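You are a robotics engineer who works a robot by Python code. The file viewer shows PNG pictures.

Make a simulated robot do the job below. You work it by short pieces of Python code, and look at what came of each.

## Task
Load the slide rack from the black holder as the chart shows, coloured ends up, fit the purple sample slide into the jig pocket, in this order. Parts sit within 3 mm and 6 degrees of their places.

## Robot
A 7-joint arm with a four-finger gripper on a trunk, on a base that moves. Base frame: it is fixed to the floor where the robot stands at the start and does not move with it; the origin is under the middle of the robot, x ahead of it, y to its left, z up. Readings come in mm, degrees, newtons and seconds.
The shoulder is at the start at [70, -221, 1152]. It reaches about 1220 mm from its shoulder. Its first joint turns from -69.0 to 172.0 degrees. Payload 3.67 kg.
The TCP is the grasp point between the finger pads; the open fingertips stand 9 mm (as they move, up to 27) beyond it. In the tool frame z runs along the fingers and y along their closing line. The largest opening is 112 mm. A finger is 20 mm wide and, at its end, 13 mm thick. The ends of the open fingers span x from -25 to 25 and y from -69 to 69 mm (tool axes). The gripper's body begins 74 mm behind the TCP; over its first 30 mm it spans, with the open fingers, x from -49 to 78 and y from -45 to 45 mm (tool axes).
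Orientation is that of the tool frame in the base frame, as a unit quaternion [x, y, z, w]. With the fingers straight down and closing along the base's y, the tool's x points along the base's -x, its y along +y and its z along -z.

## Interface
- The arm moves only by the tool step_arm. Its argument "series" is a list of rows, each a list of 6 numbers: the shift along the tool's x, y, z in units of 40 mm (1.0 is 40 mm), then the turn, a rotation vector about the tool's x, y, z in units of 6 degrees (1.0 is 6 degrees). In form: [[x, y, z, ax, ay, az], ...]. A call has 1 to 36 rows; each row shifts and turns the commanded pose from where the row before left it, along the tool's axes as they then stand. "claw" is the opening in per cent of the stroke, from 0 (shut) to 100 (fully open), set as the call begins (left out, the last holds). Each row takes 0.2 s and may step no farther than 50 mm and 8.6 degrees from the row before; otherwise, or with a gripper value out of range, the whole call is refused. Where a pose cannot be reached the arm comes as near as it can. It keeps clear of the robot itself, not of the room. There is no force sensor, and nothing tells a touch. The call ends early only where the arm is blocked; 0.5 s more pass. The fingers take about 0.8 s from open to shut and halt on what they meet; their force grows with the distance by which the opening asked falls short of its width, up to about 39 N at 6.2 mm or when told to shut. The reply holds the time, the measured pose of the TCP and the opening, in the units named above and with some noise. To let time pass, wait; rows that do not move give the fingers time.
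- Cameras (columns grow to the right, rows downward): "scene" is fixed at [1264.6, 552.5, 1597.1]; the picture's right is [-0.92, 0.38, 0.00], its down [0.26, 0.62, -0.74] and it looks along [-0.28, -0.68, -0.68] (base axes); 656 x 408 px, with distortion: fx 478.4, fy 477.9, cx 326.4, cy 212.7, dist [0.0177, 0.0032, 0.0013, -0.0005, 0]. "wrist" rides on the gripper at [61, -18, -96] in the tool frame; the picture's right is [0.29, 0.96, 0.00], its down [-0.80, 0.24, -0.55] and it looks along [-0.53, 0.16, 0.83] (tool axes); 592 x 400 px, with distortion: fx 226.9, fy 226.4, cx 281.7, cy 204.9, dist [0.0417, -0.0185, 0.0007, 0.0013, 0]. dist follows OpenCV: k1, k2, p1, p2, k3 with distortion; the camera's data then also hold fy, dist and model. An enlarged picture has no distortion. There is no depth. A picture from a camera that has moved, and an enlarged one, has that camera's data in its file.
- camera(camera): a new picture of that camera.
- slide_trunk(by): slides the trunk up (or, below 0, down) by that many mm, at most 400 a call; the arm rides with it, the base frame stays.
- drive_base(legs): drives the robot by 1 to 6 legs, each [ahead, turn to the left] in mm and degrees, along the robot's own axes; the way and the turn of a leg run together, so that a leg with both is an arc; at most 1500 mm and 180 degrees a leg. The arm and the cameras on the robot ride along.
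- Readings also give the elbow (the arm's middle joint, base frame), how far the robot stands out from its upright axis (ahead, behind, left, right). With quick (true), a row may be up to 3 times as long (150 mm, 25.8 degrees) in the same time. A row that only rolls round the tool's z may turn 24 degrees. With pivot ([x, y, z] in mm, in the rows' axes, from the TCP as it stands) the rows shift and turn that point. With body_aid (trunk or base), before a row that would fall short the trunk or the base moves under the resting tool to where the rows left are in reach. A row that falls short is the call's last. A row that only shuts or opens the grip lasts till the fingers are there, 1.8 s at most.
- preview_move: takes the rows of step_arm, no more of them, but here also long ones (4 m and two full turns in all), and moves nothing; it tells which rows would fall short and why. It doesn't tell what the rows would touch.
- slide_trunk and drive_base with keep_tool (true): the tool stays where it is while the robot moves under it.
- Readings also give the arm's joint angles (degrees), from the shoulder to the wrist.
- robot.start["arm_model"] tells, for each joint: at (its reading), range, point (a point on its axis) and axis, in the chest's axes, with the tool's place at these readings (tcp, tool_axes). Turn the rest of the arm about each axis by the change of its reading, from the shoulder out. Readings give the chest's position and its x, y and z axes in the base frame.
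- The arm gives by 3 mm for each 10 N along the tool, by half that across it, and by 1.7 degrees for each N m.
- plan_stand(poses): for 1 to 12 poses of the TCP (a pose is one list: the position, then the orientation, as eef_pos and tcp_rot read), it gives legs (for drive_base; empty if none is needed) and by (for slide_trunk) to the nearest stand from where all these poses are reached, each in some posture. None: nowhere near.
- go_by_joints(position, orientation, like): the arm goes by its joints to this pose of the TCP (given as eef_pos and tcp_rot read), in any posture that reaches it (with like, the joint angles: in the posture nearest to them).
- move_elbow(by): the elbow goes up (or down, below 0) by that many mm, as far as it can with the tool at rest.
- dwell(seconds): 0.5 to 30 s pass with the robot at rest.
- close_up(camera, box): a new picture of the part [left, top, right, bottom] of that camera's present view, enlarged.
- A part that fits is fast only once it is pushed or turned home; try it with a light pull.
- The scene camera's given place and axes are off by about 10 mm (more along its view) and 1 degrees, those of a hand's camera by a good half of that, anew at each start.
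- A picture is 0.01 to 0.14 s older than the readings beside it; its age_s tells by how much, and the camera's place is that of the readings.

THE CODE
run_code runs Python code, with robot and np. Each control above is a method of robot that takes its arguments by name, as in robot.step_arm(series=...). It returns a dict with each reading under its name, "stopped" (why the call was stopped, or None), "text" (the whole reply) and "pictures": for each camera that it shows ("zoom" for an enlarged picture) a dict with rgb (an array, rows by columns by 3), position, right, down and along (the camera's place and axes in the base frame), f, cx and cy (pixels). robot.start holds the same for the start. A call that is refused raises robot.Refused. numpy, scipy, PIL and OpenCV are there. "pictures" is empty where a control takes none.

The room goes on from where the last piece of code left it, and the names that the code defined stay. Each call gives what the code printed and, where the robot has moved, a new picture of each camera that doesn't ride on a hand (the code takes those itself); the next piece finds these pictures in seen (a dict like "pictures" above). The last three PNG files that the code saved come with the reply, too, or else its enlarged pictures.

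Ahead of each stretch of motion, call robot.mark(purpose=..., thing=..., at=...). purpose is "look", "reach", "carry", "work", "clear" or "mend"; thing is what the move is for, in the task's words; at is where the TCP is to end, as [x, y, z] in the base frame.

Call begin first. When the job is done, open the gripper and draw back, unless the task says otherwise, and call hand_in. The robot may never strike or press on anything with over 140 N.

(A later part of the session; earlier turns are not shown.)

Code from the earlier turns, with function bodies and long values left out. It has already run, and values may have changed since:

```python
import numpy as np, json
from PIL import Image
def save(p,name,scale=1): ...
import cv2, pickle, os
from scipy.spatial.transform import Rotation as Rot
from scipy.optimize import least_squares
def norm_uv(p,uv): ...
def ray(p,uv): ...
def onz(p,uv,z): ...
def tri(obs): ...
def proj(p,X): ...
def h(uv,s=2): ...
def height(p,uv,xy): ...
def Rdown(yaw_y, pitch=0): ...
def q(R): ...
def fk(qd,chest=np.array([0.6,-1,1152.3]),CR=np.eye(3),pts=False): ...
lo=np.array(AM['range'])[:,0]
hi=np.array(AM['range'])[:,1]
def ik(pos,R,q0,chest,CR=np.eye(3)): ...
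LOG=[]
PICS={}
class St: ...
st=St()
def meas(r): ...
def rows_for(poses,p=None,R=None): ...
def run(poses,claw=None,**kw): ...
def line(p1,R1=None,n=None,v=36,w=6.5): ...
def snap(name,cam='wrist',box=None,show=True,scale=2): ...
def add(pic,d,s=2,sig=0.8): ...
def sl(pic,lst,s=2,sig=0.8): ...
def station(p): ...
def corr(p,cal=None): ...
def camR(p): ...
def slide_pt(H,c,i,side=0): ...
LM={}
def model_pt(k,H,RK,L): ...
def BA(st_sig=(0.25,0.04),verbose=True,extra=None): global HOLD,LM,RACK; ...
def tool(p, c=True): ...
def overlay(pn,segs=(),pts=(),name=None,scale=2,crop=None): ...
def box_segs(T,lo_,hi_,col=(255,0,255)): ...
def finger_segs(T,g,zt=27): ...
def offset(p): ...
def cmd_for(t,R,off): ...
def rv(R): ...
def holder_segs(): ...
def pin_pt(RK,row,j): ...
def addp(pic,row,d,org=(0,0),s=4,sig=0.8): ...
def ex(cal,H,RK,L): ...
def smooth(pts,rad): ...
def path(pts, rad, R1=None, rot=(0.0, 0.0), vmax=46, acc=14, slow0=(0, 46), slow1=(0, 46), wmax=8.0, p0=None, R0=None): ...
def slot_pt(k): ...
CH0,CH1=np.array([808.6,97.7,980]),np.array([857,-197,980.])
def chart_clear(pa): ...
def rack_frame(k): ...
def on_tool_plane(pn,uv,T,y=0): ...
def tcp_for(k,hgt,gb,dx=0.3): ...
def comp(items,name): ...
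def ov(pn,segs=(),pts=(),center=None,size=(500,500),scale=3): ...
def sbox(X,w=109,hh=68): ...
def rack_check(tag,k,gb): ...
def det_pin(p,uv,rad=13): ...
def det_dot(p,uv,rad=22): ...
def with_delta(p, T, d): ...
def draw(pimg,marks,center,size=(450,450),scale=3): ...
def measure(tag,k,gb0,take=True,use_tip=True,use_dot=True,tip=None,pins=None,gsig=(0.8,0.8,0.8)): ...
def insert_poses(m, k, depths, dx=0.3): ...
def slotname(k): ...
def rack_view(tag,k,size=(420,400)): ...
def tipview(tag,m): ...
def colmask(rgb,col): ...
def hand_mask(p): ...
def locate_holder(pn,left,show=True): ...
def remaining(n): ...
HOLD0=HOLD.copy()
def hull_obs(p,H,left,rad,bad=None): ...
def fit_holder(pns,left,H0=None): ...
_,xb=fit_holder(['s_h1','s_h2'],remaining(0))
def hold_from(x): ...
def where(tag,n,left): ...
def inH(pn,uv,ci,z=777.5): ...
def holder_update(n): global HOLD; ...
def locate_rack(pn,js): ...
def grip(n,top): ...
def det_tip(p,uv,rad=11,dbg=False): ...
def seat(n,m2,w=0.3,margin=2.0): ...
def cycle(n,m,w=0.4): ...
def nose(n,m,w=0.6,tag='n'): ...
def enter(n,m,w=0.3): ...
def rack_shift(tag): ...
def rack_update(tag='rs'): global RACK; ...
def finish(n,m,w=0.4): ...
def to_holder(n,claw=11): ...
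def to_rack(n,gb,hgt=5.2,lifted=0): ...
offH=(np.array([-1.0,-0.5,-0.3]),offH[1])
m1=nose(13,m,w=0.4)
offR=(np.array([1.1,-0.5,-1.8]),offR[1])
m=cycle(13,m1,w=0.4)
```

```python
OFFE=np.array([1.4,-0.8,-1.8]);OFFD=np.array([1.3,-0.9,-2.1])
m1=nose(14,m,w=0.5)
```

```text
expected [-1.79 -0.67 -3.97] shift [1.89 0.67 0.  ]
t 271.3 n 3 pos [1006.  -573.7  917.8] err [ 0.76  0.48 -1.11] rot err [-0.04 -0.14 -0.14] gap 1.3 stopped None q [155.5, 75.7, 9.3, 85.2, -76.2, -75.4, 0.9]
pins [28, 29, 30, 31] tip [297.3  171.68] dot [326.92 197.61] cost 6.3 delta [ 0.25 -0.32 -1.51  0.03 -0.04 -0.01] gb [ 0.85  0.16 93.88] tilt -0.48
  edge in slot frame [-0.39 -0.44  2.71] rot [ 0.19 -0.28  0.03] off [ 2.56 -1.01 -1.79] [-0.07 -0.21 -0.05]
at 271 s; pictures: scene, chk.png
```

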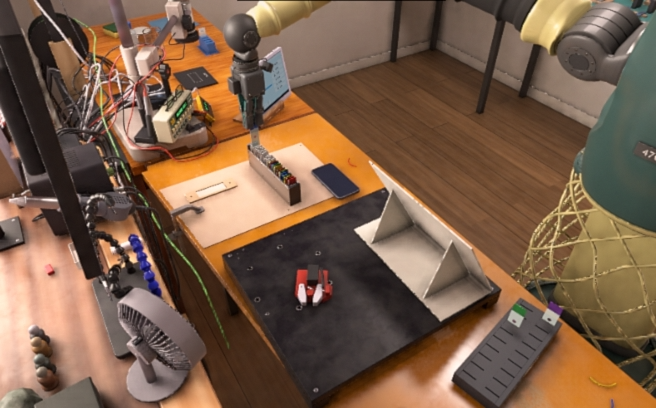

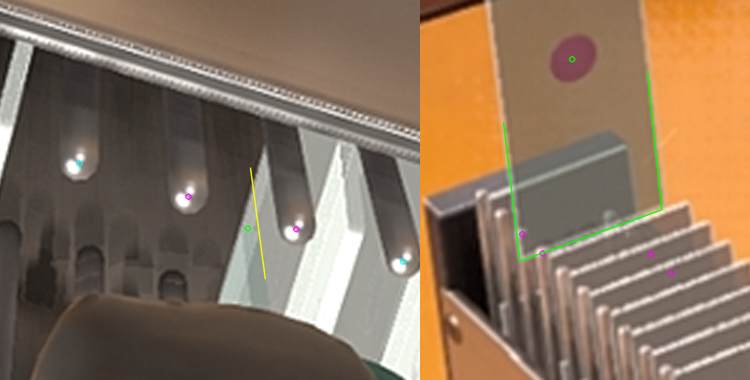

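```python
def wbox(X,w=98,hh=66,pn=None):
    p=snap('tmp',show=False);c=proj(corr(p),X)[0];x0=np.clip(c[0]-w/2,0,592-w);y0=np.clip(c[1]-hh/2,0,400-hh);return [x0,y0,x0+w,y0+hh]
JC=(LM['js1']+LM['js2'])/2
p=snap('j14','wrist',wbox(JC,150,110),show=False);PICS['j14']['T']=m1['T']
OFFE=np.array([2.2,-0.85,-1.8]);OFFD=np.array([2.1,-0.9,-2.1]);offR=(np.array([2.2,-0.7,-1.7]),offR[1]);offH=(np.array([-0.9,-1.0,-0.4]),offH[1]);WB=[130,40,400,250]
m=cycle(14,m1,w=0.4)
```

```text
expected [-0.2  -0.3   2.72] shift [0.3 0.3 0. ]
t 272.6 n 4 pos [1004.8 -574.8  899.9] err [-0.08 -0.85 -1.73] rot err [ 0.07 -0.13 -0.14] gap 1.3 stopped None q [154.4, 75.9, 8.8, 85.6, -76.4, -73.8, 1.2]
pins [28, 32] tip None dot [333.22 231.23] cost 3.9 delta [ 0.39 -0.84  0.61  0.04  0.02  0.07] gb [ 0.91  0.17 93.91] tilt -0.06
  edge in slot frame [ 1.03 -0.38 21.07] rot [ 0.11 -0.28 -0.01] off [ 1.6  -1.6  -2.84] [ 0.   -0.2  -0.01]
t 274.1 n 5 pos [1005.9 -574.6  855.4] err [ 0.5  -0.79 -3.09] rot err [-0.04 -0.14 -0.14] gap 1.3 stopped None q [149.0, 75.2, 9.3, 85.0, -75.6, -69.1, 0.9]
seated: edge [ 2.49 -1.13 64.46] pins 0 tips above pins 1.2976092496737466 off [-0.1  -2.73 -3.1 ]
t 274.7 n 1 pos [1004.9 -573.3  857.1] err [-0.5   0.51 -1.39] rot err [ 0.07 -0.13 -0.14] gap 11.7 stopped None q [149.2, 75.2, 9.3, 85.1, -75.6, -69.1, 0.9]
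t 282.0 n 30 pos [703.5 152.  845.9] err [-0.5  -1.46  0.68] rot err [ 0.08 -0.21 -0.09] gap 11.7 stopped None q [138.5, -5.4, 24.6, 127.5, -46.8, -17.3, 151.5]
g15 edges 15 rms 0.4 delta [ 0.44 -0.74 -0.1   0.01  0.01  0.  ] off [ 0.37 -1.67 -1.86] [-0.11 -0.21  0.  ]
   slot top in tool frame [ 1.18 -4.12 16.51] rot [-0.31 -0.33  0.12]
rack shift (front, left, yaw) [-0.27 -1.21 -0.06] patches 5 rms 0.23
t 282.6 n 1 pos [704.4 152.2 845.3] err [ 0.4  -1.26  0.08] rot err [ 0.08 -0.21 -0.09] gap 1.2 stopped None q [138.6, -5.3, 24.7, 127.5, -46.8, -17.5, 151.4]
t 290.1 n 32 pos [1007.1 -579.9  923.7] err [ 0.06  0.68 -0.86] rot err [ 0.18 -0.   -0.15] gap 1.2 stopped None q [156.7, 75.0, 8.2, 85.0, -75.5, -75.9, 0.8]
pins [30, 31, 32] tip [297.65 174.25] dot [323.47 186.05] cost 6.8 delta [-1.17 -0.39 -0.19 -0.03  0.02  0.01] gb [ 0.86  0.03 92.11] tilt 0.76
  edge in slot frame [-0.21  0.31 -4.04] rot [-0.11 -0.05  0.13] off [ 2.25 -0.43 -2.47] [ 0.17  0.07 -0.15]
predicted tip [297.2  174.58]
holder shift (across, along, yaw) [-6.63 -7.04 -3.04] edges 13 rms 0.57 top residuals [-0.1]
elbow [536.8, -626.7, 1266.4]
at 290 s; pictures: scene, chk.png
```

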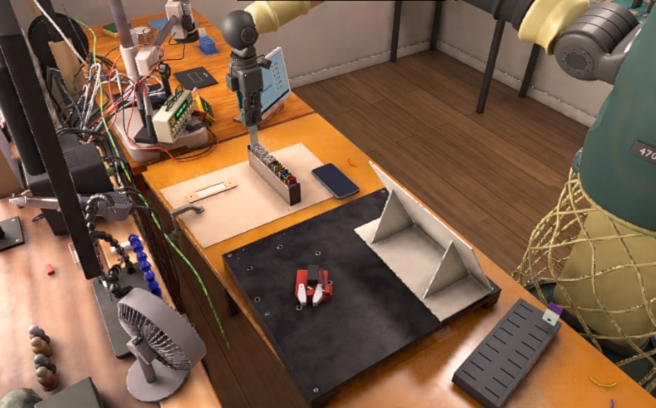

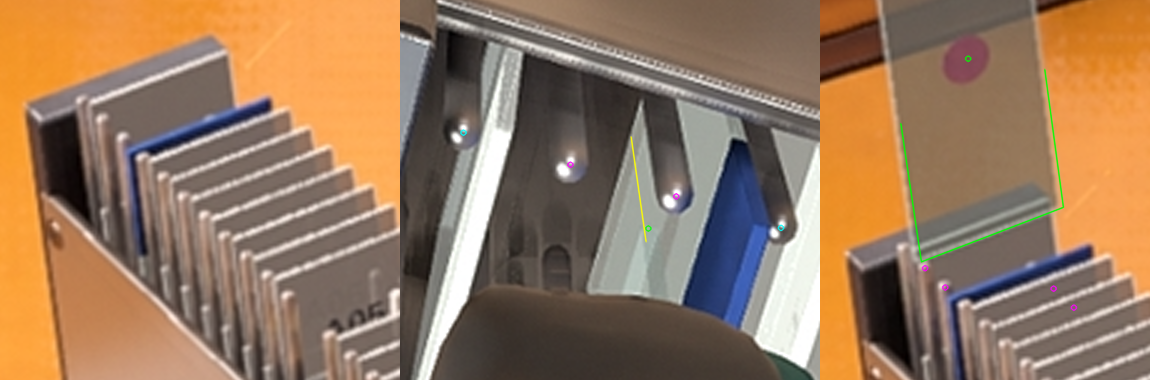

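```python
HOLD=hold_from(np.array([-1.25,-6.05,0.1])-xb)
p=snap('j15','wrist',wbox(JC,150,110),show=False);PICS['j15']['T']=m['T']
OFFE=np.array([1.9,-1.0,-2.2]);OFFD=np.array([1.5,-1.1,-2.6]);m['e'][0]-=0.3
m2=enter(15,m,0.4)
p=snap('j15e','wrist',wbox(JC,150,110),show=False);PICS['j15e']['T']=m2['T']
seat(15,m2,0.4)
p=snap('j15d','wrist',wbox(JC,150,110),show=False)
save(PICS['j15'],'a.png',2)
p=snap('sj','scene',sbox(JC),show=False);save(p,'b.png',2)
os.remove('chk.png')
```

```text
expected [-0.23  0.02 -4.2 ] shift [ 0.33 -0.02  0.  ]
t 292.4 n 6 pos [1006.1 -582.6  899.3] err [-0.62 -1.93 -1.06] rot err [ 0.29  0.01 -0.15] gap 1.2 stopped None q [153.8, 75.4, 9.0, 84.4, -75.5, -73.9, 0.3]
pins [31, 32] tip None dot [329.65 232.46] cost 5.8 delta [-0.98 -0.56  1.36  0.04 -0.05 -0.01] gb [ 0.73  0.08 92.46] tilt 0.13
  edge in slot frame [-0.53 -0.34 21.03] rot [-0.05 -0.14  0.13] off [ 2.75 -0.92 -2.99] [ 0.13 -0.03 -0.15]
t 293.9 n 5 pos [1006.6 -581.3  857.8] err [-0.18 -0.93 -1.05] rot err [ 0.28  0.12 -0.15] gap 1.2 stopped None q [148.7, 74.8, 9.1, 83.9, -74.4, -69.1, -0.2]
seated: edge [ 1.02 -0.46 59.69] pins 0 tips above pins 4.610762602132899 off [ 1.43 -1.92 -0.15]
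t 294.4 n 1 pos [1006.1 -579.6  857.1] err [-0.68  0.77 -1.75] rot err [ 0.29  0.01 -0.15] gap 12.0 stopped None q [148.9, 74.8, 9.0, 84.1, -74.5, -69.1, 0.0]
at 294 s; pictures: scene, a.png, b.png
```

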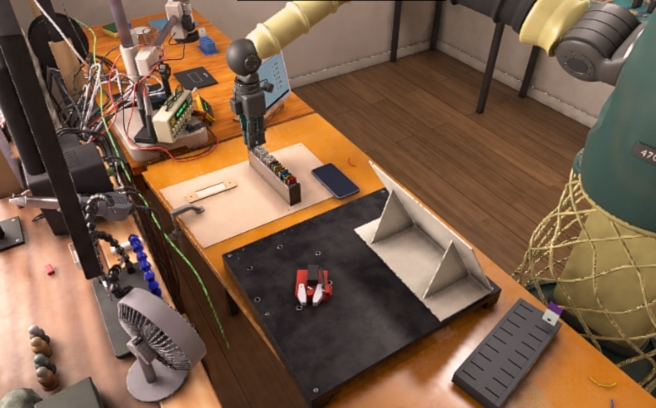

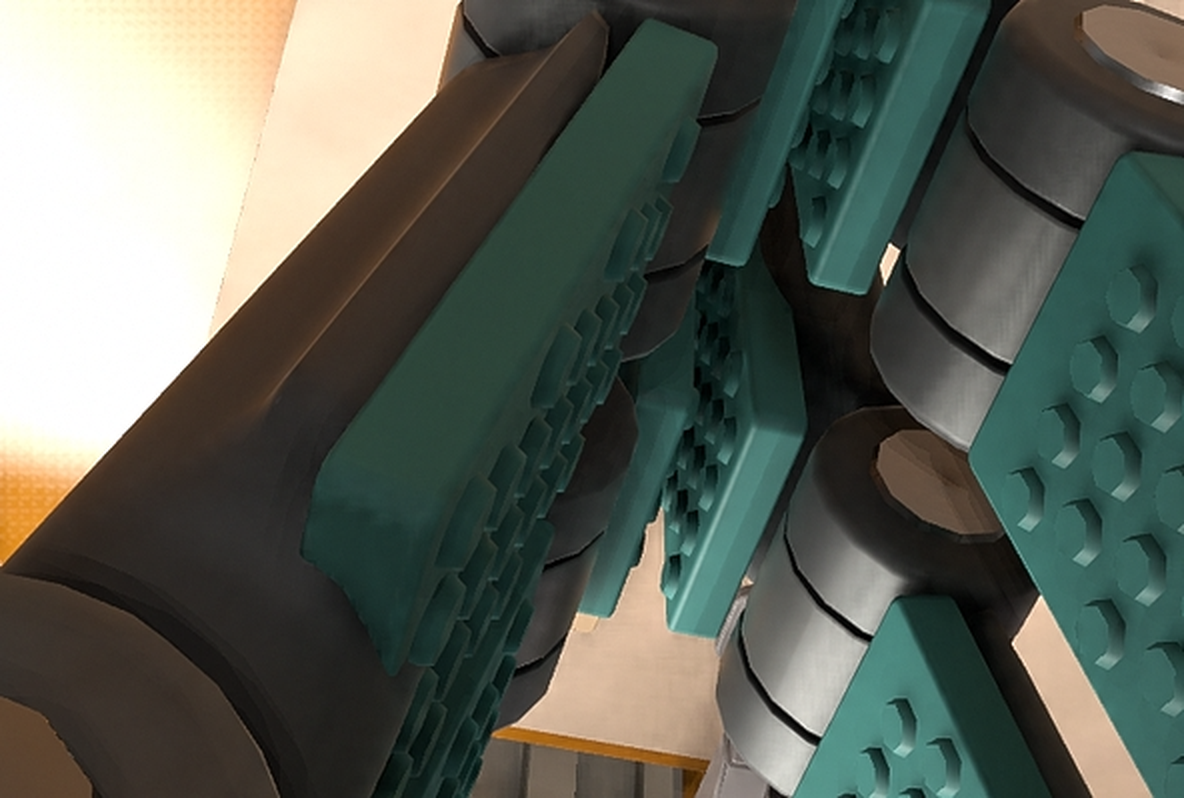

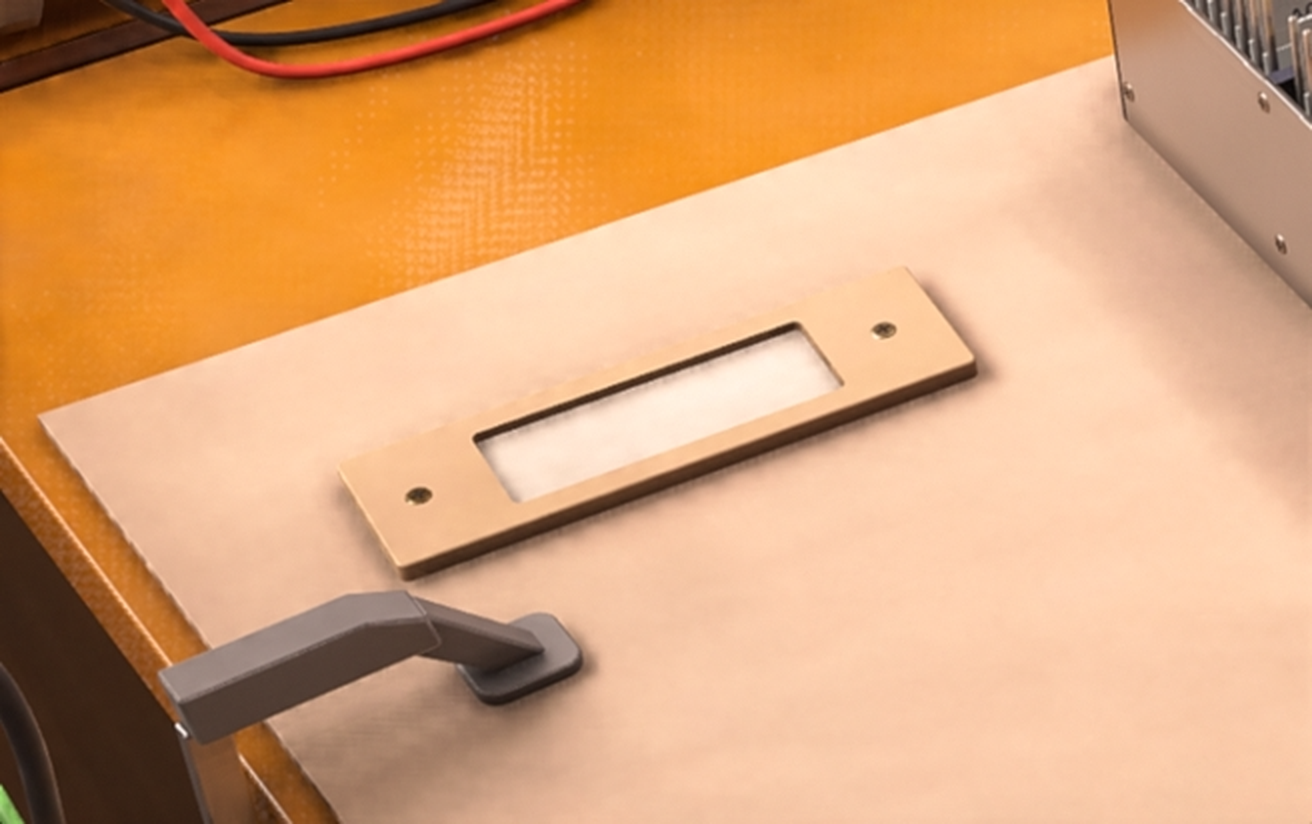

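```python
pj,pw=corr(PICS['sj']),corr(PICS['w6_j'])
PK={}
for n,a,b in [('NR',(798,321),(461,243)),('NL',(846,384),(628,291)),('FL',(519,504),(603,627)),('FR',(471,436),(455,585))]:
    X,e=tri([(pj,h(a)),(pw,h(b))]);PK[n]=X;print(n,X,np.round(e,2),onz(pj,h(a),755.2),onz(pw,h(b),755.2))
for n,a,b in [('js1',(884,330),(546,193)),('js2',(419,496),(526,671))]: print(n,tri([(pj,h(a)),(pw,h(b))]))
print('len',np.linalg.norm(PK['FR']-PK['NR']),np.linalg.norm(PK['FL']-PK['NL']),'wid',np.linalg.norm(PK['NL']-PK['NR']),np.linalg.norm(PK['FL']-PK['FR']))
d=(PK['FR']-PK['NR']+PK['FL']-PK['NL']);print('heading',np.degrees(np.arctan2(d[1],d[0])),'centre',np.mean(list(PK.values()),0))
a=Image.fromarray(PICS['sj']['rgb']).crop((225,150,435,260)).resize((1050,550),Image.LANCZOS);a.save('a.png')
Image.fromarray(PICS['w6_j']['rgb']).crop((215,110,325,325)).resize((440,860),Image.LANCZOS).rotate(90,expand=True).save('b.png')
p=snap('sp','scene',sbox(slide_pt(HOLD,1,0)+[0,0,-25]),show=False)
RH=Rdown(HOLD[3]);ov('sp',[(slide_pt(HOLD,1,0,-1),slide_pt(HOLD,1,0,1))],[],slide_pt(HOLD,1,0)+[0,0,-25],(500,560),3).save('c.png');print(PICS['sp']['crop'])
```

```text
NR [1119.53 -544.11  754.95] [0.14 0.14] [1119.5 -543.6  755.2] [1119.49 -544.11  755.2 ]
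NL [1114.81 -516.11  755.37] [0.4 0.4] [1115.   -516.83  755.2 ] [1114.52 -515.88  755.2 ]
FL [1191.65 -503.64  755.8 ] [0.23 0.23] [1191.49 -504.09  755.2 ] [1192.46 -503.96  755.2 ]
FR [1196.52 -532.42  754.81] [0.07 0.07] [1196.52 -531.82  755.2 ] [1196.24 -532.34  755.2 ]
js1 (array([1102.34, -532.5 ,  755.39]), [0.11385394249992171, 0.11385394249957566])
js2 (array([1211.29, -515.55,  755.3 ]), [0.09797067948419856, 0.09797067948408344])
len 77.87989077846665 77.84751375484099 wid 28.396432665470286 29.206064976305846
heading 8.922985996103238 centre [1155.63 -524.07  755.23]
(737, 338, 3)
at 294 s; pictures: a.png, b.png, c.png
```

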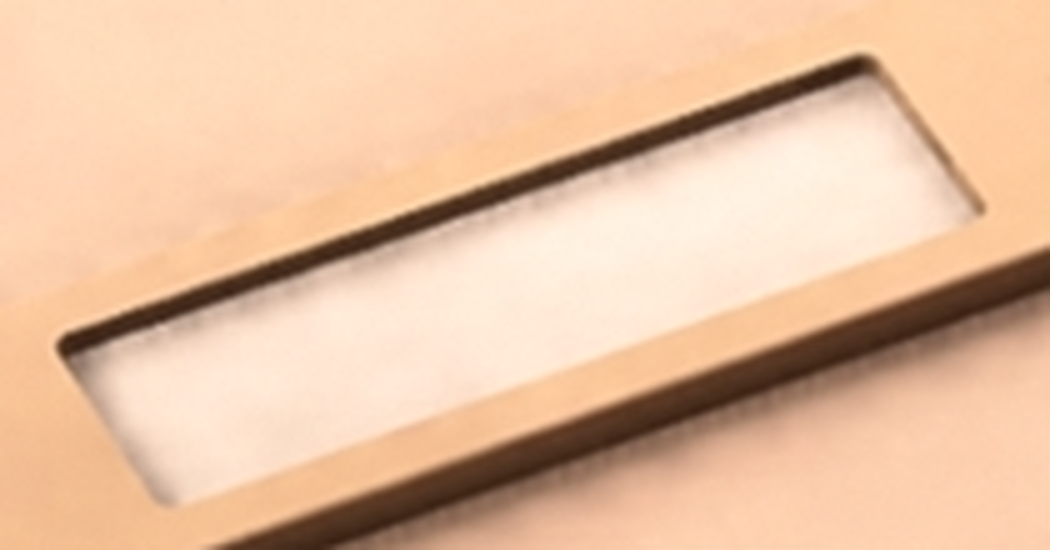

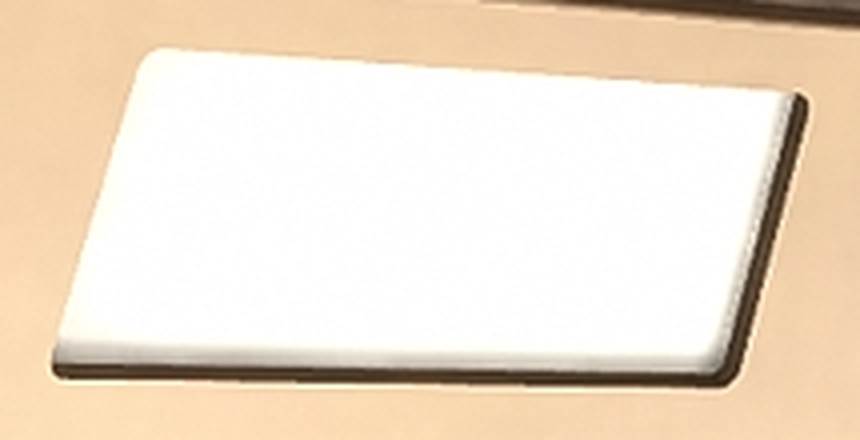

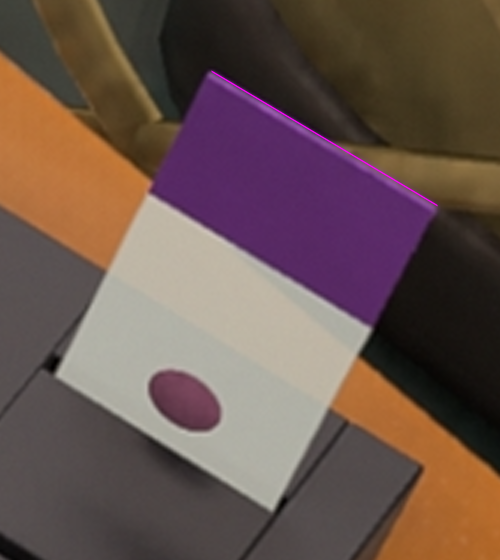

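```python
CHEST=np.array([191.,25.5,1152.3]);CRm=Rot.from_euler('z',15.58,degrees=True).as_matrix()
def arm(qd): 
    pos,Rt,P=fk(qd,CHEST,CRm,True);return pos,Rt,P[1],P[3],P[5]
def swivel(S,E,W):
    a=(W-S)/np.linalg.norm(W-S);up=np.array([0,0,1.])-a*a[2];up/=np.linalg.norm(up);rt=np.cross(a,up);e=E-S;return np.degrees(np.arctan2(e@rt,e@up))
for L in LOG[-12:]:
    r=L['r'];pos,Rt,S_,E_,W_=arm(r['joint angles']);print(r['eef_pos'],E_.round(0),round(swivel(S_,E_,W_),1))
nH=np.array([np.cos(np.radians(HOLD[3])),np.sin(np.radians(HOLD[3])),0])
TH=68.;THP=TH+2.8;ZT=27.3;HH=5.5;XE=21.
ZE=ZT-(HH-(25-XE)*np.cos(np.radians(THP)))/np.sin(np.radians(THP))
RG=Rdown(HOLD[3]+90,TH);TOP=slide_pt(HOLD,1,0);PG=TOP-RG@[XE,0,ZE];print('ZE',ZE,'PG',PG,'low tip',(PG+RG@[-25,0,ZT])[2],'body',(PG+RG@[-49,0,-74])[2],RG[:,2],RG[:,0])
# chart as points
cb0=np.array([712,72,792.]);cb1=cb0+(CH1-CH0)
CHP=np.array([(cb0+(cb1-cb0)*u)*(1-v)+(CH0+(CH1-CH0)*u)*v for u in np.linspace(0,1,31) for v in np.linspace(0,1,21)])
def segd(A,B):
    t=np.clip((CHP-A)@(B-A)/((B-A)@(B-A)),0,1);return np.linalg.norm(CHP-A-t[:,None]*(B-A),axis=1).min()
def ik_sw(pos,R,sw,q0):
    def f(qq):
        p,Rt,S_,E_,W_=arm(qq);return np.r_[p-pos,Rot.from_matrix(Rt@R.T).as_rotvec()*300,(swivel(S_,E_,W_)-sw)*0.5]
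    s=least_squares(f,np.clip(q0,lo+1e-3,hi-1e-3),bounds=(lo,hi));return s.x,np.linalg.norm(s.fun[:6])
for sw in (0,10,20,30,40,50):
    qq,e=ik_sw(PG,RG,sw,np.array([113,-6,24,97,0,-83,22.]));p_,Rt,S_,E_,W_=arm(qq)
    print(sw,qq.round(0),round(e,1),'elbow',E_.round(0),'wrist',W_.round(0),'fore',round(segd(E_,W_)),'hand',round(segd(W_,p_)))
```

```text
[684.8, 194.7, 845.3] [ 641.   22. 1515.] 12.4
[1008.2, -574.0, 924.7] [ 537. -628. 1263.] 70.0
[1006.0, -573.7, 917.8] [ 538. -629. 1260.] 69.6
[1004.8, -574.8, 899.9] [ 539. -629. 1256.] 68.6
[1005.9, -574.6, 855.4] [ 551. -624. 1253.] 64.7
[1004.9, -573.3, 857.1] [ 550. -624. 1253.] 64.8
[703.5, 152.0, 845.9] [ 654.   -8. 1517.] 12.4
[704.4, 152.2, 845.3] [ 654.   -9. 1518.] 12.5
[1007.1, -579.9, 923.7] [ 537. -627. 1266.] 69.2
[1006.1, -582.6, 899.3] [ 542. -627. 1259.] 68.0
[1006.6, -581.3, 857.8] [ 553. -623. 1255.] 64.0
[1006.1, -579.6, 857.1] [ 552. -623. 1255.] 64.1
ZE 22.868998182373637 PG [661.45 185.15 815.92] low tip 782.5103312798417 body 798.2055666832706 [-0.86 -0.35 -0.37] [-0.35 -0.14  0.93]
0 [117. -21.  10.  95.  16. -87.   6.] 0.0 elbow [ 697.  138. 1337.] wrist [852. 263. 899.] fore 137 hand 126
10 [115. -14.  17.  95.   9. -86.  13.] 0.0 elbow [ 733.   90. 1332.] wrist [852. 263. 899.] fore 124 hand 126
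20 [112.  -8.  23.  95.   1. -85.  21.] 0.0 elbow [ 765.   42. 1318.] wrist [852. 263. 899.] fore 109 hand 126
30 [109.  -1.  30.  95.  -6. -85.  28.] 0.0 elbow [ 792.   -5. 1294.] wrist [852. 263. 899.] fore 94 hand 126
40 [105.   5.  37.  95. -13. -87.  36.] 0.0 elbow [ 813.  -51. 1262.] wrist [852. 263. 899.] fore 78 hand 126
50 [101.  10.  45.  95. -19. -89.  43.] 0.0 elbow [ 829.  -93. 1223.] wrist [852. 263. 899.] fore 62 hand 126
at 294 s; pictures: none, as the robot has not moved
```

```python
PA=PG-RG[:,2]*40+[0,0,60]
t,R=cmd_for(PA,RG,offH)
pa=path([st.p+[0,0,80],[985,-150,1000],[925,255,1030],[745,222,985],t],[(45,90),150,110,50],R,rot=(420,30),acc=13)
print(len(pa));qq=np.array(st.r['joint angles'])
for i,(p_,R_) in enumerate(pa):
    sw=np.interp(i,[0,len(pa)*.4,len(pa)-1],[65,60,35]);qq,e=ik_sw(p_,R_,sw,qq);pp,Rt,S_,E_,W_=arm(qq)
    if i%3==0 or i==len(pa)-1: print(i,p_.round(0),W_.round(0),'fore',round(segd(E_,W_)),'hand',round(segd(W_,pp+Rt[:,2]*27)),round(e,1),qq.round(0))
print(robot.preview_move(series=rows_for(pa))['text'])
```

```text
29
0 [1007. -580.  868.] [1006. -580. 1089.] fore 420 hand 411 0.0 [146.  76.  12.  82. -74. -70.  -2.]
3 [1005. -545.  938.] [1005. -545. 1159.] fore 416 hand 378 0.0 [156.  71.   5.  86. -70. -72.   1.]
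6 [ 998. -411.  963.] [ 998. -410. 1184.] fore 327 hand 256 0.0 [152.  66.  12.  96. -70. -71.  14.]
9 [ 991. -275.  982.] [ 991. -274. 1204.] fore 272 hand 155 0.0 [144.  59.  24. 103. -69. -70.  28.]
12 [ 980. -139.  999.] [ 999. -132. 1219.] fore 279 hand 129 0.0 [134.  50.  37. 102. -63. -74.  37.]
15 [ 963.   -3. 1011.] [1029.   20. 1221.] fore 307 hand 128 0.0 [125.  36.  45.  93. -50. -83.  39.]
18 [ 943.  133. 1021.] [1063.  176. 1202.] fore 316 hand 125 0.0 [118.  20.  49.  78. -35. -97.  38.]
21 [ 883.  237. 1018.] [1043.  298. 1159.] fore 288 hand 144 0.0 [ 113.    8.   48.   70.  -21. -106.   39.]
24 [756. 223. 981.] [ 940.  296. 1080.] fore 219 hand 135 0.0 [ 115.    7.   43.   86.  -10. -101.   40.]
27 [701. 202. 899.] [891. 279. 983.] fore 144 hand 132 0.0 [112.   4.  37.  92.  -8. -94.  35.]
28 [697. 200. 891.] [887. 278. 975.] fore 140 hand 131 0.0 [112.   3.  36.  93.  -7. -93.  34.]
every row is in reach
at 294 s; pictures: scene
```

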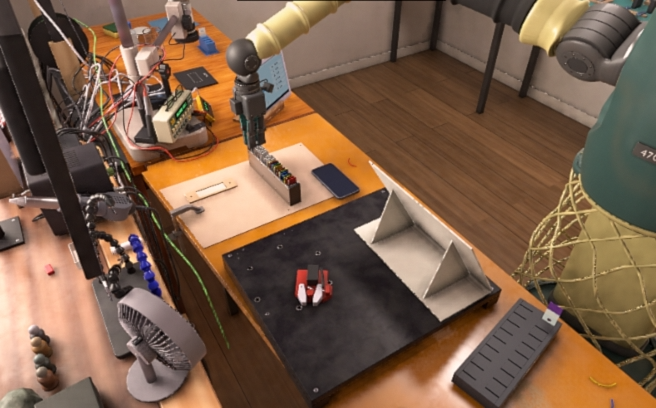

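```python
robot.mark(purpose='reach',thing='purple sample slide in the black holder',at=PG.tolist())
r=run(pa)
pos,Rt,S_,E_,W_=arm(r['joint angles']);print('swivel',swivel(S_,E_,W_),E_,W_,'fore',segd(E_,W_))
p=snap('P1',show=True);T=tool(p);print(T[0]-PA,rv(RG.T@T[1]))
rack_update()
p=snap('rk','scene',[225,135,334,203],show=True)
```

```text
t 301.4 n 29 pos [695.  199.6 889. ] err [-1.68 -0.58 -2.3 ] rot err [ 0.01 -0.17 -0.02] gap 12.0 stopped None q [107.2, 9.1, 44.9, 92.9, -14.5, -94.1, 42.4]
swivel 46.769755567939264 [ 816.51  -88.61 1280.75] [884.61 276.52 974.53] fore 123.79023800497615
[ 1.52 -0.63 -3.66] [-0.11 -0.47  0.38]
rack shift (front, left, yaw) [-0.28 -1.21 -0.06] patches 5 rms 0.23
at 301 s; pictures: scene, P1.png, rk.png
```

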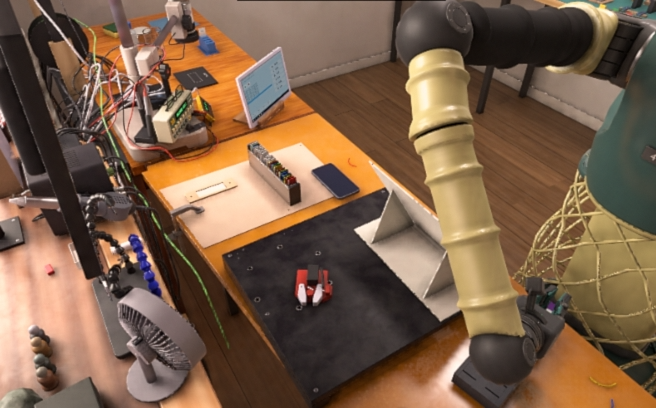

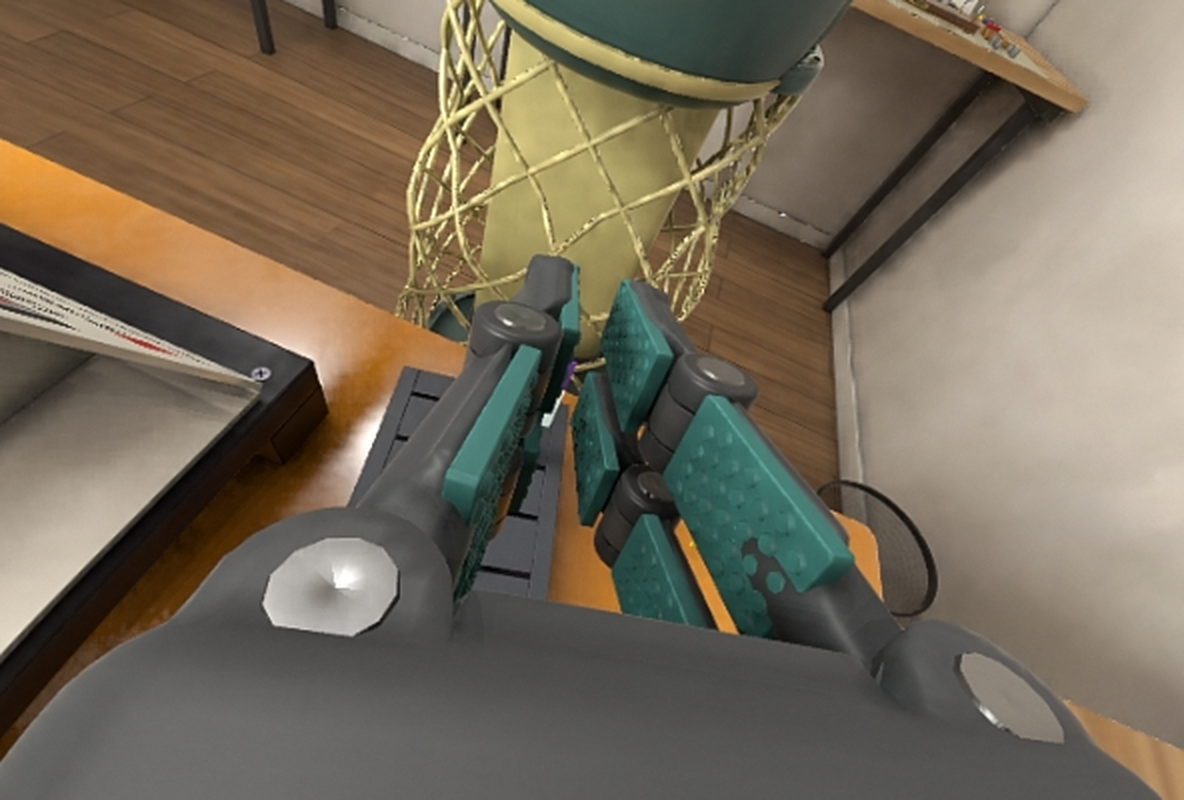

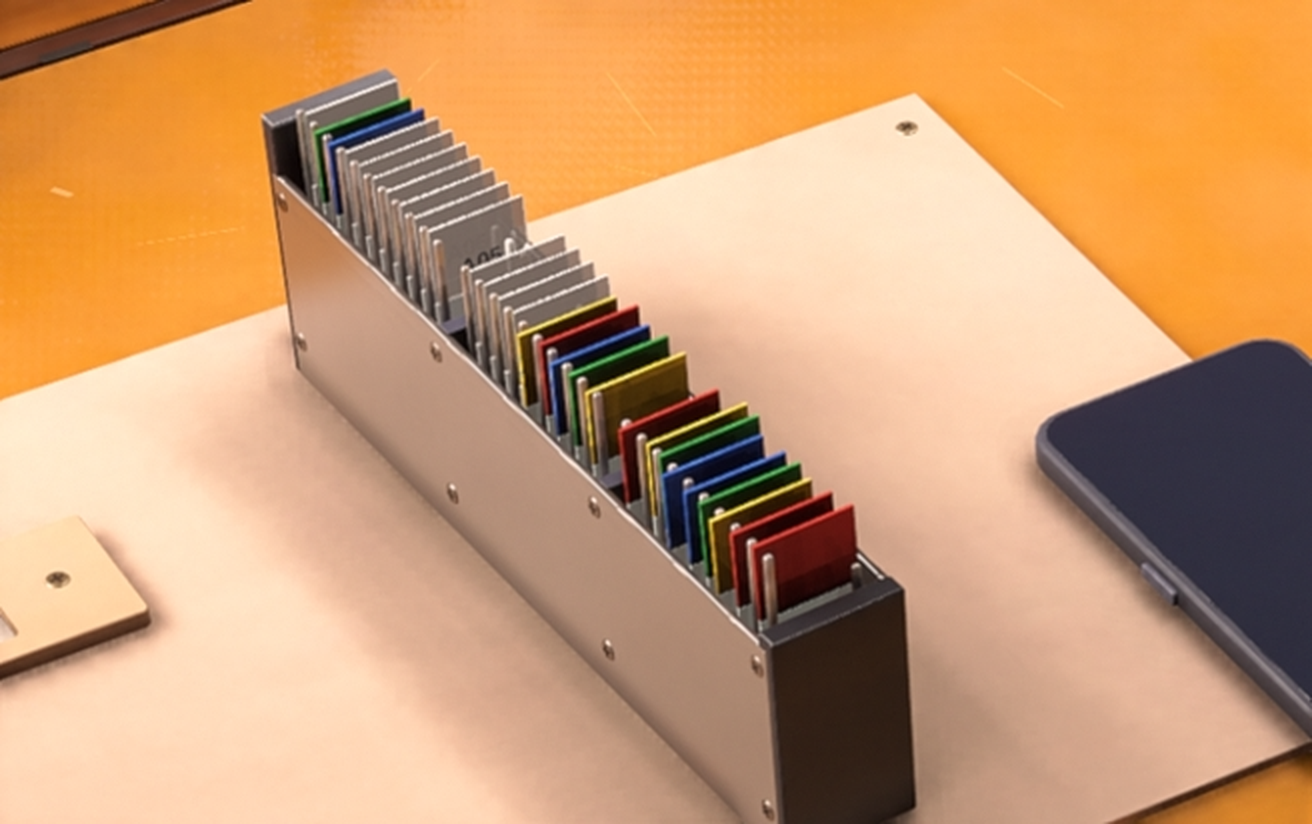

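```python
qq,e=ik_sw(pos,Rt,18,np.array(st.r['joint angles']));E2=arm(qq)[3];by=float(round(E2[2]-E_[2]));print(qq,E2,by)
robot.mark(purpose='reach',thing='purple sample slide in the black holder',at=PG.tolist())
r=robot.move_elbow(by=by);st.r=r;print(r['text'])
pos,Rt,S_,E_,W_=arm(r['joint angles']);print('swivel',swivel(S_,E_,W_),meas(r)[0]-st.p,rv(meas(r)[1]@st.R.T))
p=snap('P2',show=False);T=tool(p);print(T[0]-PA,rv(RG.T@T[1]))
snap('P2z','wrist',[110,160,310,300],show=False)
RH=Rdown(HOLD[3])
def slot_segs():
    S=[]
    for c in (0,1):
        for i in range(9):
            o=slide_pt(HOLD,c,i);o[2]=777.5;C=[o+RH@[x,y,0] for x,y in((-13.4,1.9),(13.4,1.9),(13.4,4.35),(-13.4,4.35))];S+=[(C[j],C[(j+1)%4]) for j in range(4)]
    return S
overlay('P2z',slot_segs()+[(slide_pt(HOLD,1,0,-1),slide_pt(HOLD,1,0,1),(0,255,0))],[LM['sc1']],name='a.png')
```

```text
[118.43  -7.42  23.9   92.9    3.56 -92.02  20.96] [ 746.19   35.67 1367.67] 87.0
clock: 302.7
eef_pos: [694.7, 200.1, 889.1]
tcp_rot: [-0.156, 0.815, -0.108, -0.547]
finger_gap: 12.0
joint angles: [118.3, -7.2, 24.0, 92.8, 3.5, -92.1, 21.2]
elbow: [747.5, 35.6, 1365.6]
trunk travel left (down, up): [-600.0, 240.0]
robot x, y, heading: [192.6, 24.8, 15.6]
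stands out: [798.0, 280.0, 300.0, 300.0]
chest position: [188.3, 26.4, 1149.9]
chest axes: [[0.9633, 0.2683, 0.0003], [-0.2683, 0.9633, -0.001], [-0.0005, 0.0009, 1.0]]
swivel 18.236837543095454 [-1.98 -0.08 -2.2 ] [-0.13 -0.1  -0.22]
[ 0.63  0.46 -3.47] [-0.05 -0.35  0.52]
at 303 s; pictures: scene, a.png
```

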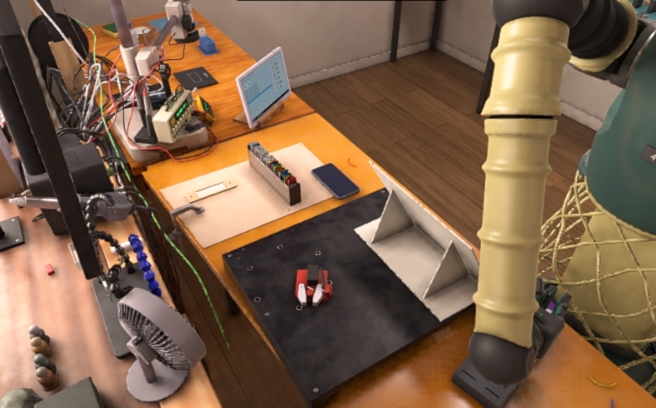

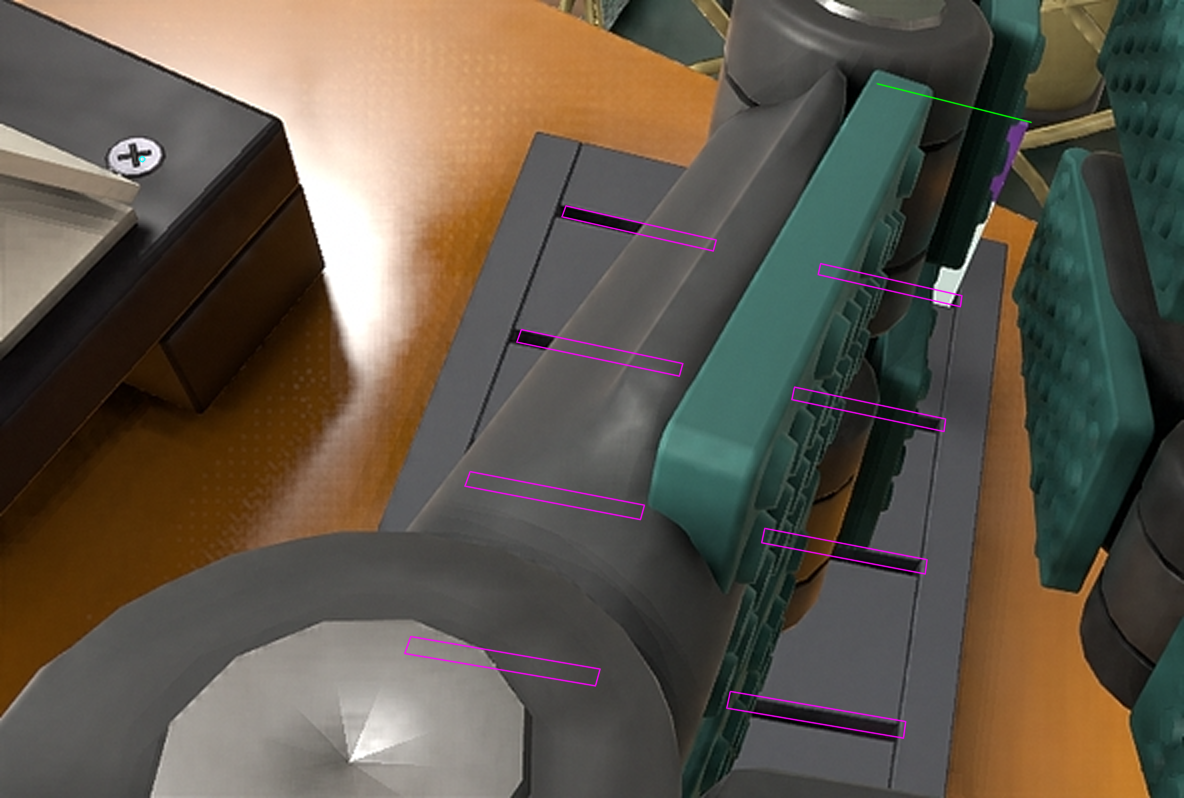

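```python
def hpt(X0): return slide_pt(HOLD,0,0)+Rdown(HOLD[3])@(Rdown(HOLD0[3]).T@(X0-slide_pt(HOLD0,0,0)))
def slot_end(c,i,s):
    o=slide_pt(HOLD,c,i);o[2]=777.5;return o+Rdown(HOLD[3])@[s*13.4,3.12,0]
def pnp(obs,sig=(3,3,3,.2,.2,.2)):
    # obs: (picture, 3D point, pixel); all wrist pictures of one stop
    T=tool(PICS[obs[0][0]],False);ps={o[0]:corr(PICS[o[0]]) for o in obs}
    f=lambda x: np.concatenate([x/sig]+[(proj(with_delta(ps[pn],T,x)[0],X)[0]-uv)/0.8 for pn,X,uv in obs])
    s=least_squares(f,np.zeros(6),loss='soft_l1',f_scale=2);T2=with_delta(ps[obs[0][0]],T,s.x)[1]
    print('delta',s.x,'sd',np.sqrt(np.diag(np.linalg.inv(s.jac.T@s.jac))),'res',(s.fun[6:]*.8).round(1));return T2,s.x
T2,d=pnp([('P2z',LM['sc1'],h((136,156))),('P2z',hpt(LM['hNR']),h((538,132))),('P2z',hpt(LM['hNL']),h((1007,243))),('P2z',slot_end(0,0,-1),h((559,211))),('P2z',slot_end(0,1,-1),h((514,335))),('P2z',slot_end(1,1,1),h((939,425))),('P2z',slot_end(1,2,1),h((921,565))),('P2z',slot_end(1,3,1),h((899,728))),('P2z',slide_pt(HOLD,1,0,1),h((1025,123)))])
offP=(T2[0]-st.p,T2[1]@st.R.T);print(offP[0],rv(offP[1]))
PB=PG-RG[:,2]*9+[0,0,1.0]
t,R=cmd_for(PB,RG,offP)
pa=path([t-RG[:,2]*22+[0,0,8],t],[20],R,rot=(0,15),slow1=(12,9),vmax=24)
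print(len(pa),robot.preview_move(series=rows_for(pa))['text'])
r=run(pa,claw=33)
pos,Rt,S_,E_,W_=arm(r['joint angles']);print('swivel',swivel(S_,E_,W_),'fore',segd(E_,W_))
p=snap('P3',show=False);snap('P3z','wrist',[205,115,365,265],show=False);T=tool(p)
overlay('P3z',slot_segs()+[(slide_pt(HOLD,1,0,-1),slide_pt(HOLD,1,0,1),(0,255,0))],name='a.png');save(p,'b.png',2)
```

```text
delta [ 0.23  0.64 -0.23 -0.01  0.05 -0.1 ] sd [0.37 0.36 0.37 0.13 0.18 0.13] res [ 0.4  0.7 -0.2  0.1 -0.4 -0.4  0.  -0.4 -0.1 -0.2  0.2 -0.3 -0.3  0.4 -0.3  0.3  0.5 -0.5]
[-0.39  0.11 -3.57] [-0.15 -0.22 -0.09]
6 every row is in reach
t 304.5 n 6 pos [668.4 187.5 823.2] err [-1.17 -0.7  -0.66] rot err [-0.12 -0.05  0.03] gap 36.8 stopped None q [113.2, -8.2, 22.9, 93.9, 2.2, -86.5, 19.9]
swivel 18.930259527644303 fore 116.85665596742275
at 305 s; pictures: scene, a.png, b.png
```

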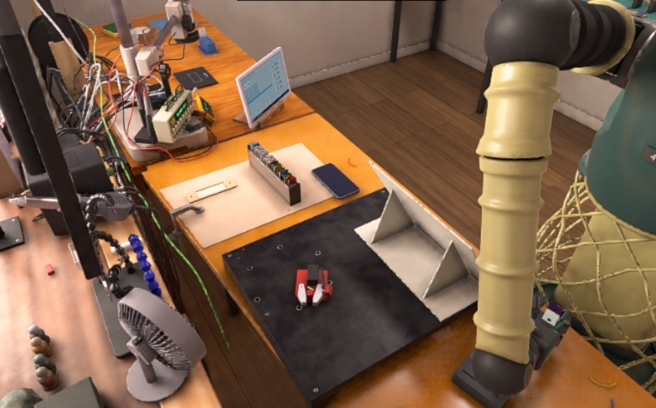

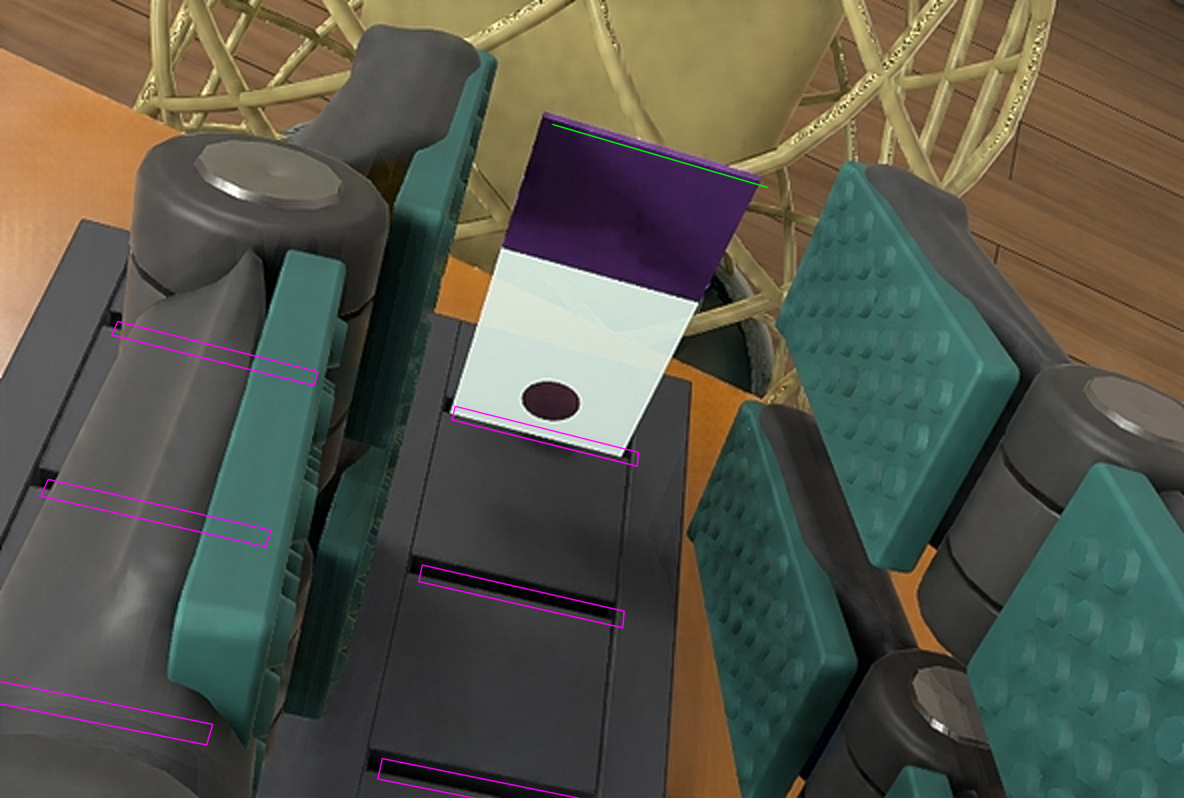

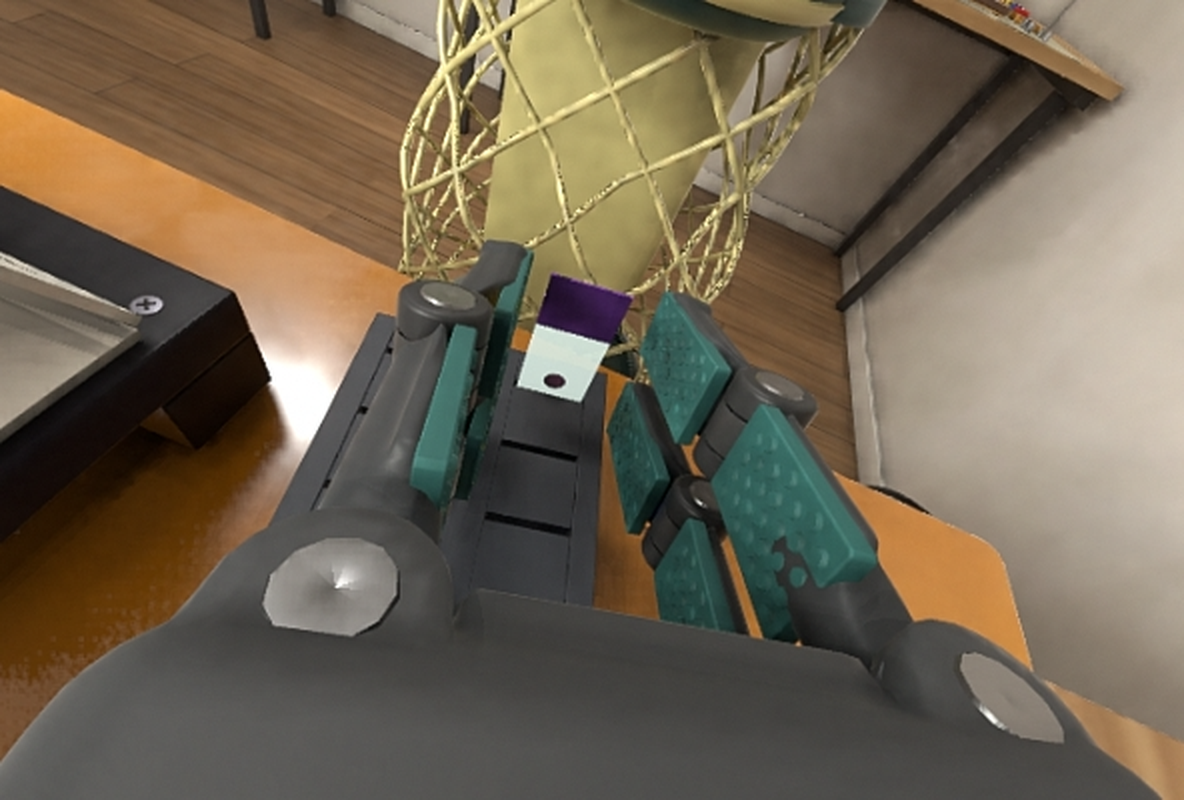

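```python
T3,d=pnp([('P3z',X,h(uv)) for X,uv in [(slide_pt(HOLD,1,0,-1),(545,116)),(slide_pt(HOLD,1,0,1),(763,179)),(slot_end(1,1,-1),(414,565)),(slot_end(1,1,1),(615,609)),(slot_end(1,2,-1),(372,757)),(slot_end(0,0,-1),(112,318)),(slot_end(0,1,-1),(40,477)),(hpt(LM['hNR']),(82,220)),(hpt(LM['hNL']),(692,380))]])
print('top in tool',T3[1].T@(TOP-T3[0]),'rot',rv(RG.T@T3[1]),'off',T3[0]-st.p)
def tray(pn,uv):
    T=tool(PICS[pn],False);p=dict(PICS[pn]);o,dd=ray(corr(p),uv);return T[1].T@(o-T[0]),T[1].T@dd
for uv,x in [((845,164),25),((778,322),5),((745,404),-5),((688,534),-25),((497,55),25)]:
    o,dd=tray('P3z',h(uv));print(x,[(o+dd*(z-o[2])/dd[2]).round(1).tolist() for z in (24,26,28)])
for uv,x in [((835,77),25),((742,335),5),((700,447),-5),((626,655),-25)]:
    o,dd=tray('w3_f',h(uv));print('gap11',x,[(o+dd*(z-o[2])/dd[2]).round(1).tolist() for z in (24,26,28)])
def width_pts(pn,a,b,w=24.85):
    (o,d1),(o,d2)=tray(pn,a),tray(pn,b)
    s=least_squares(lambda t: np.r_[(d2*t[1]-d1*t[0]-[0,w,0])],[120,120]);return o+(d1*s.x[0]+d2*s.x[1])/2,s.fun
print('by width',width_pts('P3z',h((545,116)),h((763,179))),width_pts('P3z',h((502,248)),h((699,301))),width_pts('P3z',h((450,411)),h((622,456))))
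```

```text
delta [-0.35  0.87 -0.9  -0.01 -0.18 -0.15] sd [0.18 0.13 0.26 0.14 0.18 0.11] res [ 0.4 -0.5 -1.2 -0.1  0.1 -0.8  0.7  0.5  0.4  0.2 -1.2  0.2 -0.5 -0.1  1.7  0.2 -0.2  0.4]
top in tool [19.55  0.35 33.74] rot [ 0.28 -0.09 -0.23] off [ 0.76  0.46 -2.47]
25 [[26.2, 17.9, 24.0], [25.7, 18.6, 26.0], [25.1, 19.2, 28.0]]
5 [[7.7, 18.0, 24.0], [6.8, 18.6, 26.0], [6.0, 19.3, 28.0]]
-5 [[-3.1, 18.2, 24.0], [-4.1, 18.8, 26.0], [-5.1, 19.5, 28.0]]
-25 [[-22.3, 18.0, 24.0], [-23.6, 18.6, 26.0], [-24.9, 19.3, 28.0]]
25 [[26.7, -18.8, 24.0], [26.2, -18.8, 26.0], [25.7, -18.8, 28.0]]
gap11 25 [[26.1, 5.2, 24.0], [25.6, 5.7, 26.0], [25.1, 6.1, 28.0]]
gap11 5 [[6.4, 5.3, 24.0], [5.6, 5.7, 26.0], [4.7, 6.2, 28.0]]
gap11 -5 [[-3.2, 5.2, 24.0], [-4.2, 5.7, 26.0], [-5.2, 6.1, 28.0]]
gap11 -25 [[-23.2, 5.4, 24.0], [-24.5, 5.8, 26.0], [-25.8, 6.3, 28.0]]
by width (array([19.93,  0.23, 32.34]), array([ 0.04, -0.  ,  0.01])) (array([ 1.5 ,  0.  , 38.85]), array([ 0.04, -0.  ,  0.02])) (array([-27.19,  -0.34,  47.3 ]), array([-0.31, -0.01, -0.18]))
at 305 s; pictures: none, as the robot has not moved
```

```python
p0=st.p.copy();dv=RG@np.array([-1.6,0.3,10.9])
r=run([(p0+dv*u,st.R) for u in (0.4,0.8,1)])
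snap('P4z','wrist',[225,125,355,245],show=True)
```

```text
t 305.4 n 3 pos [659.8 183.4 819. ] err [-0.85 -1.48  0.71] rot err [-0.12 -0.05  0.03] gap 36.8 stopped None q [113.2, -8.3, 22.8, 95.2, 2.3, -85.2, 19.9]
at 305 s; pictures: scene, P4z.png
```

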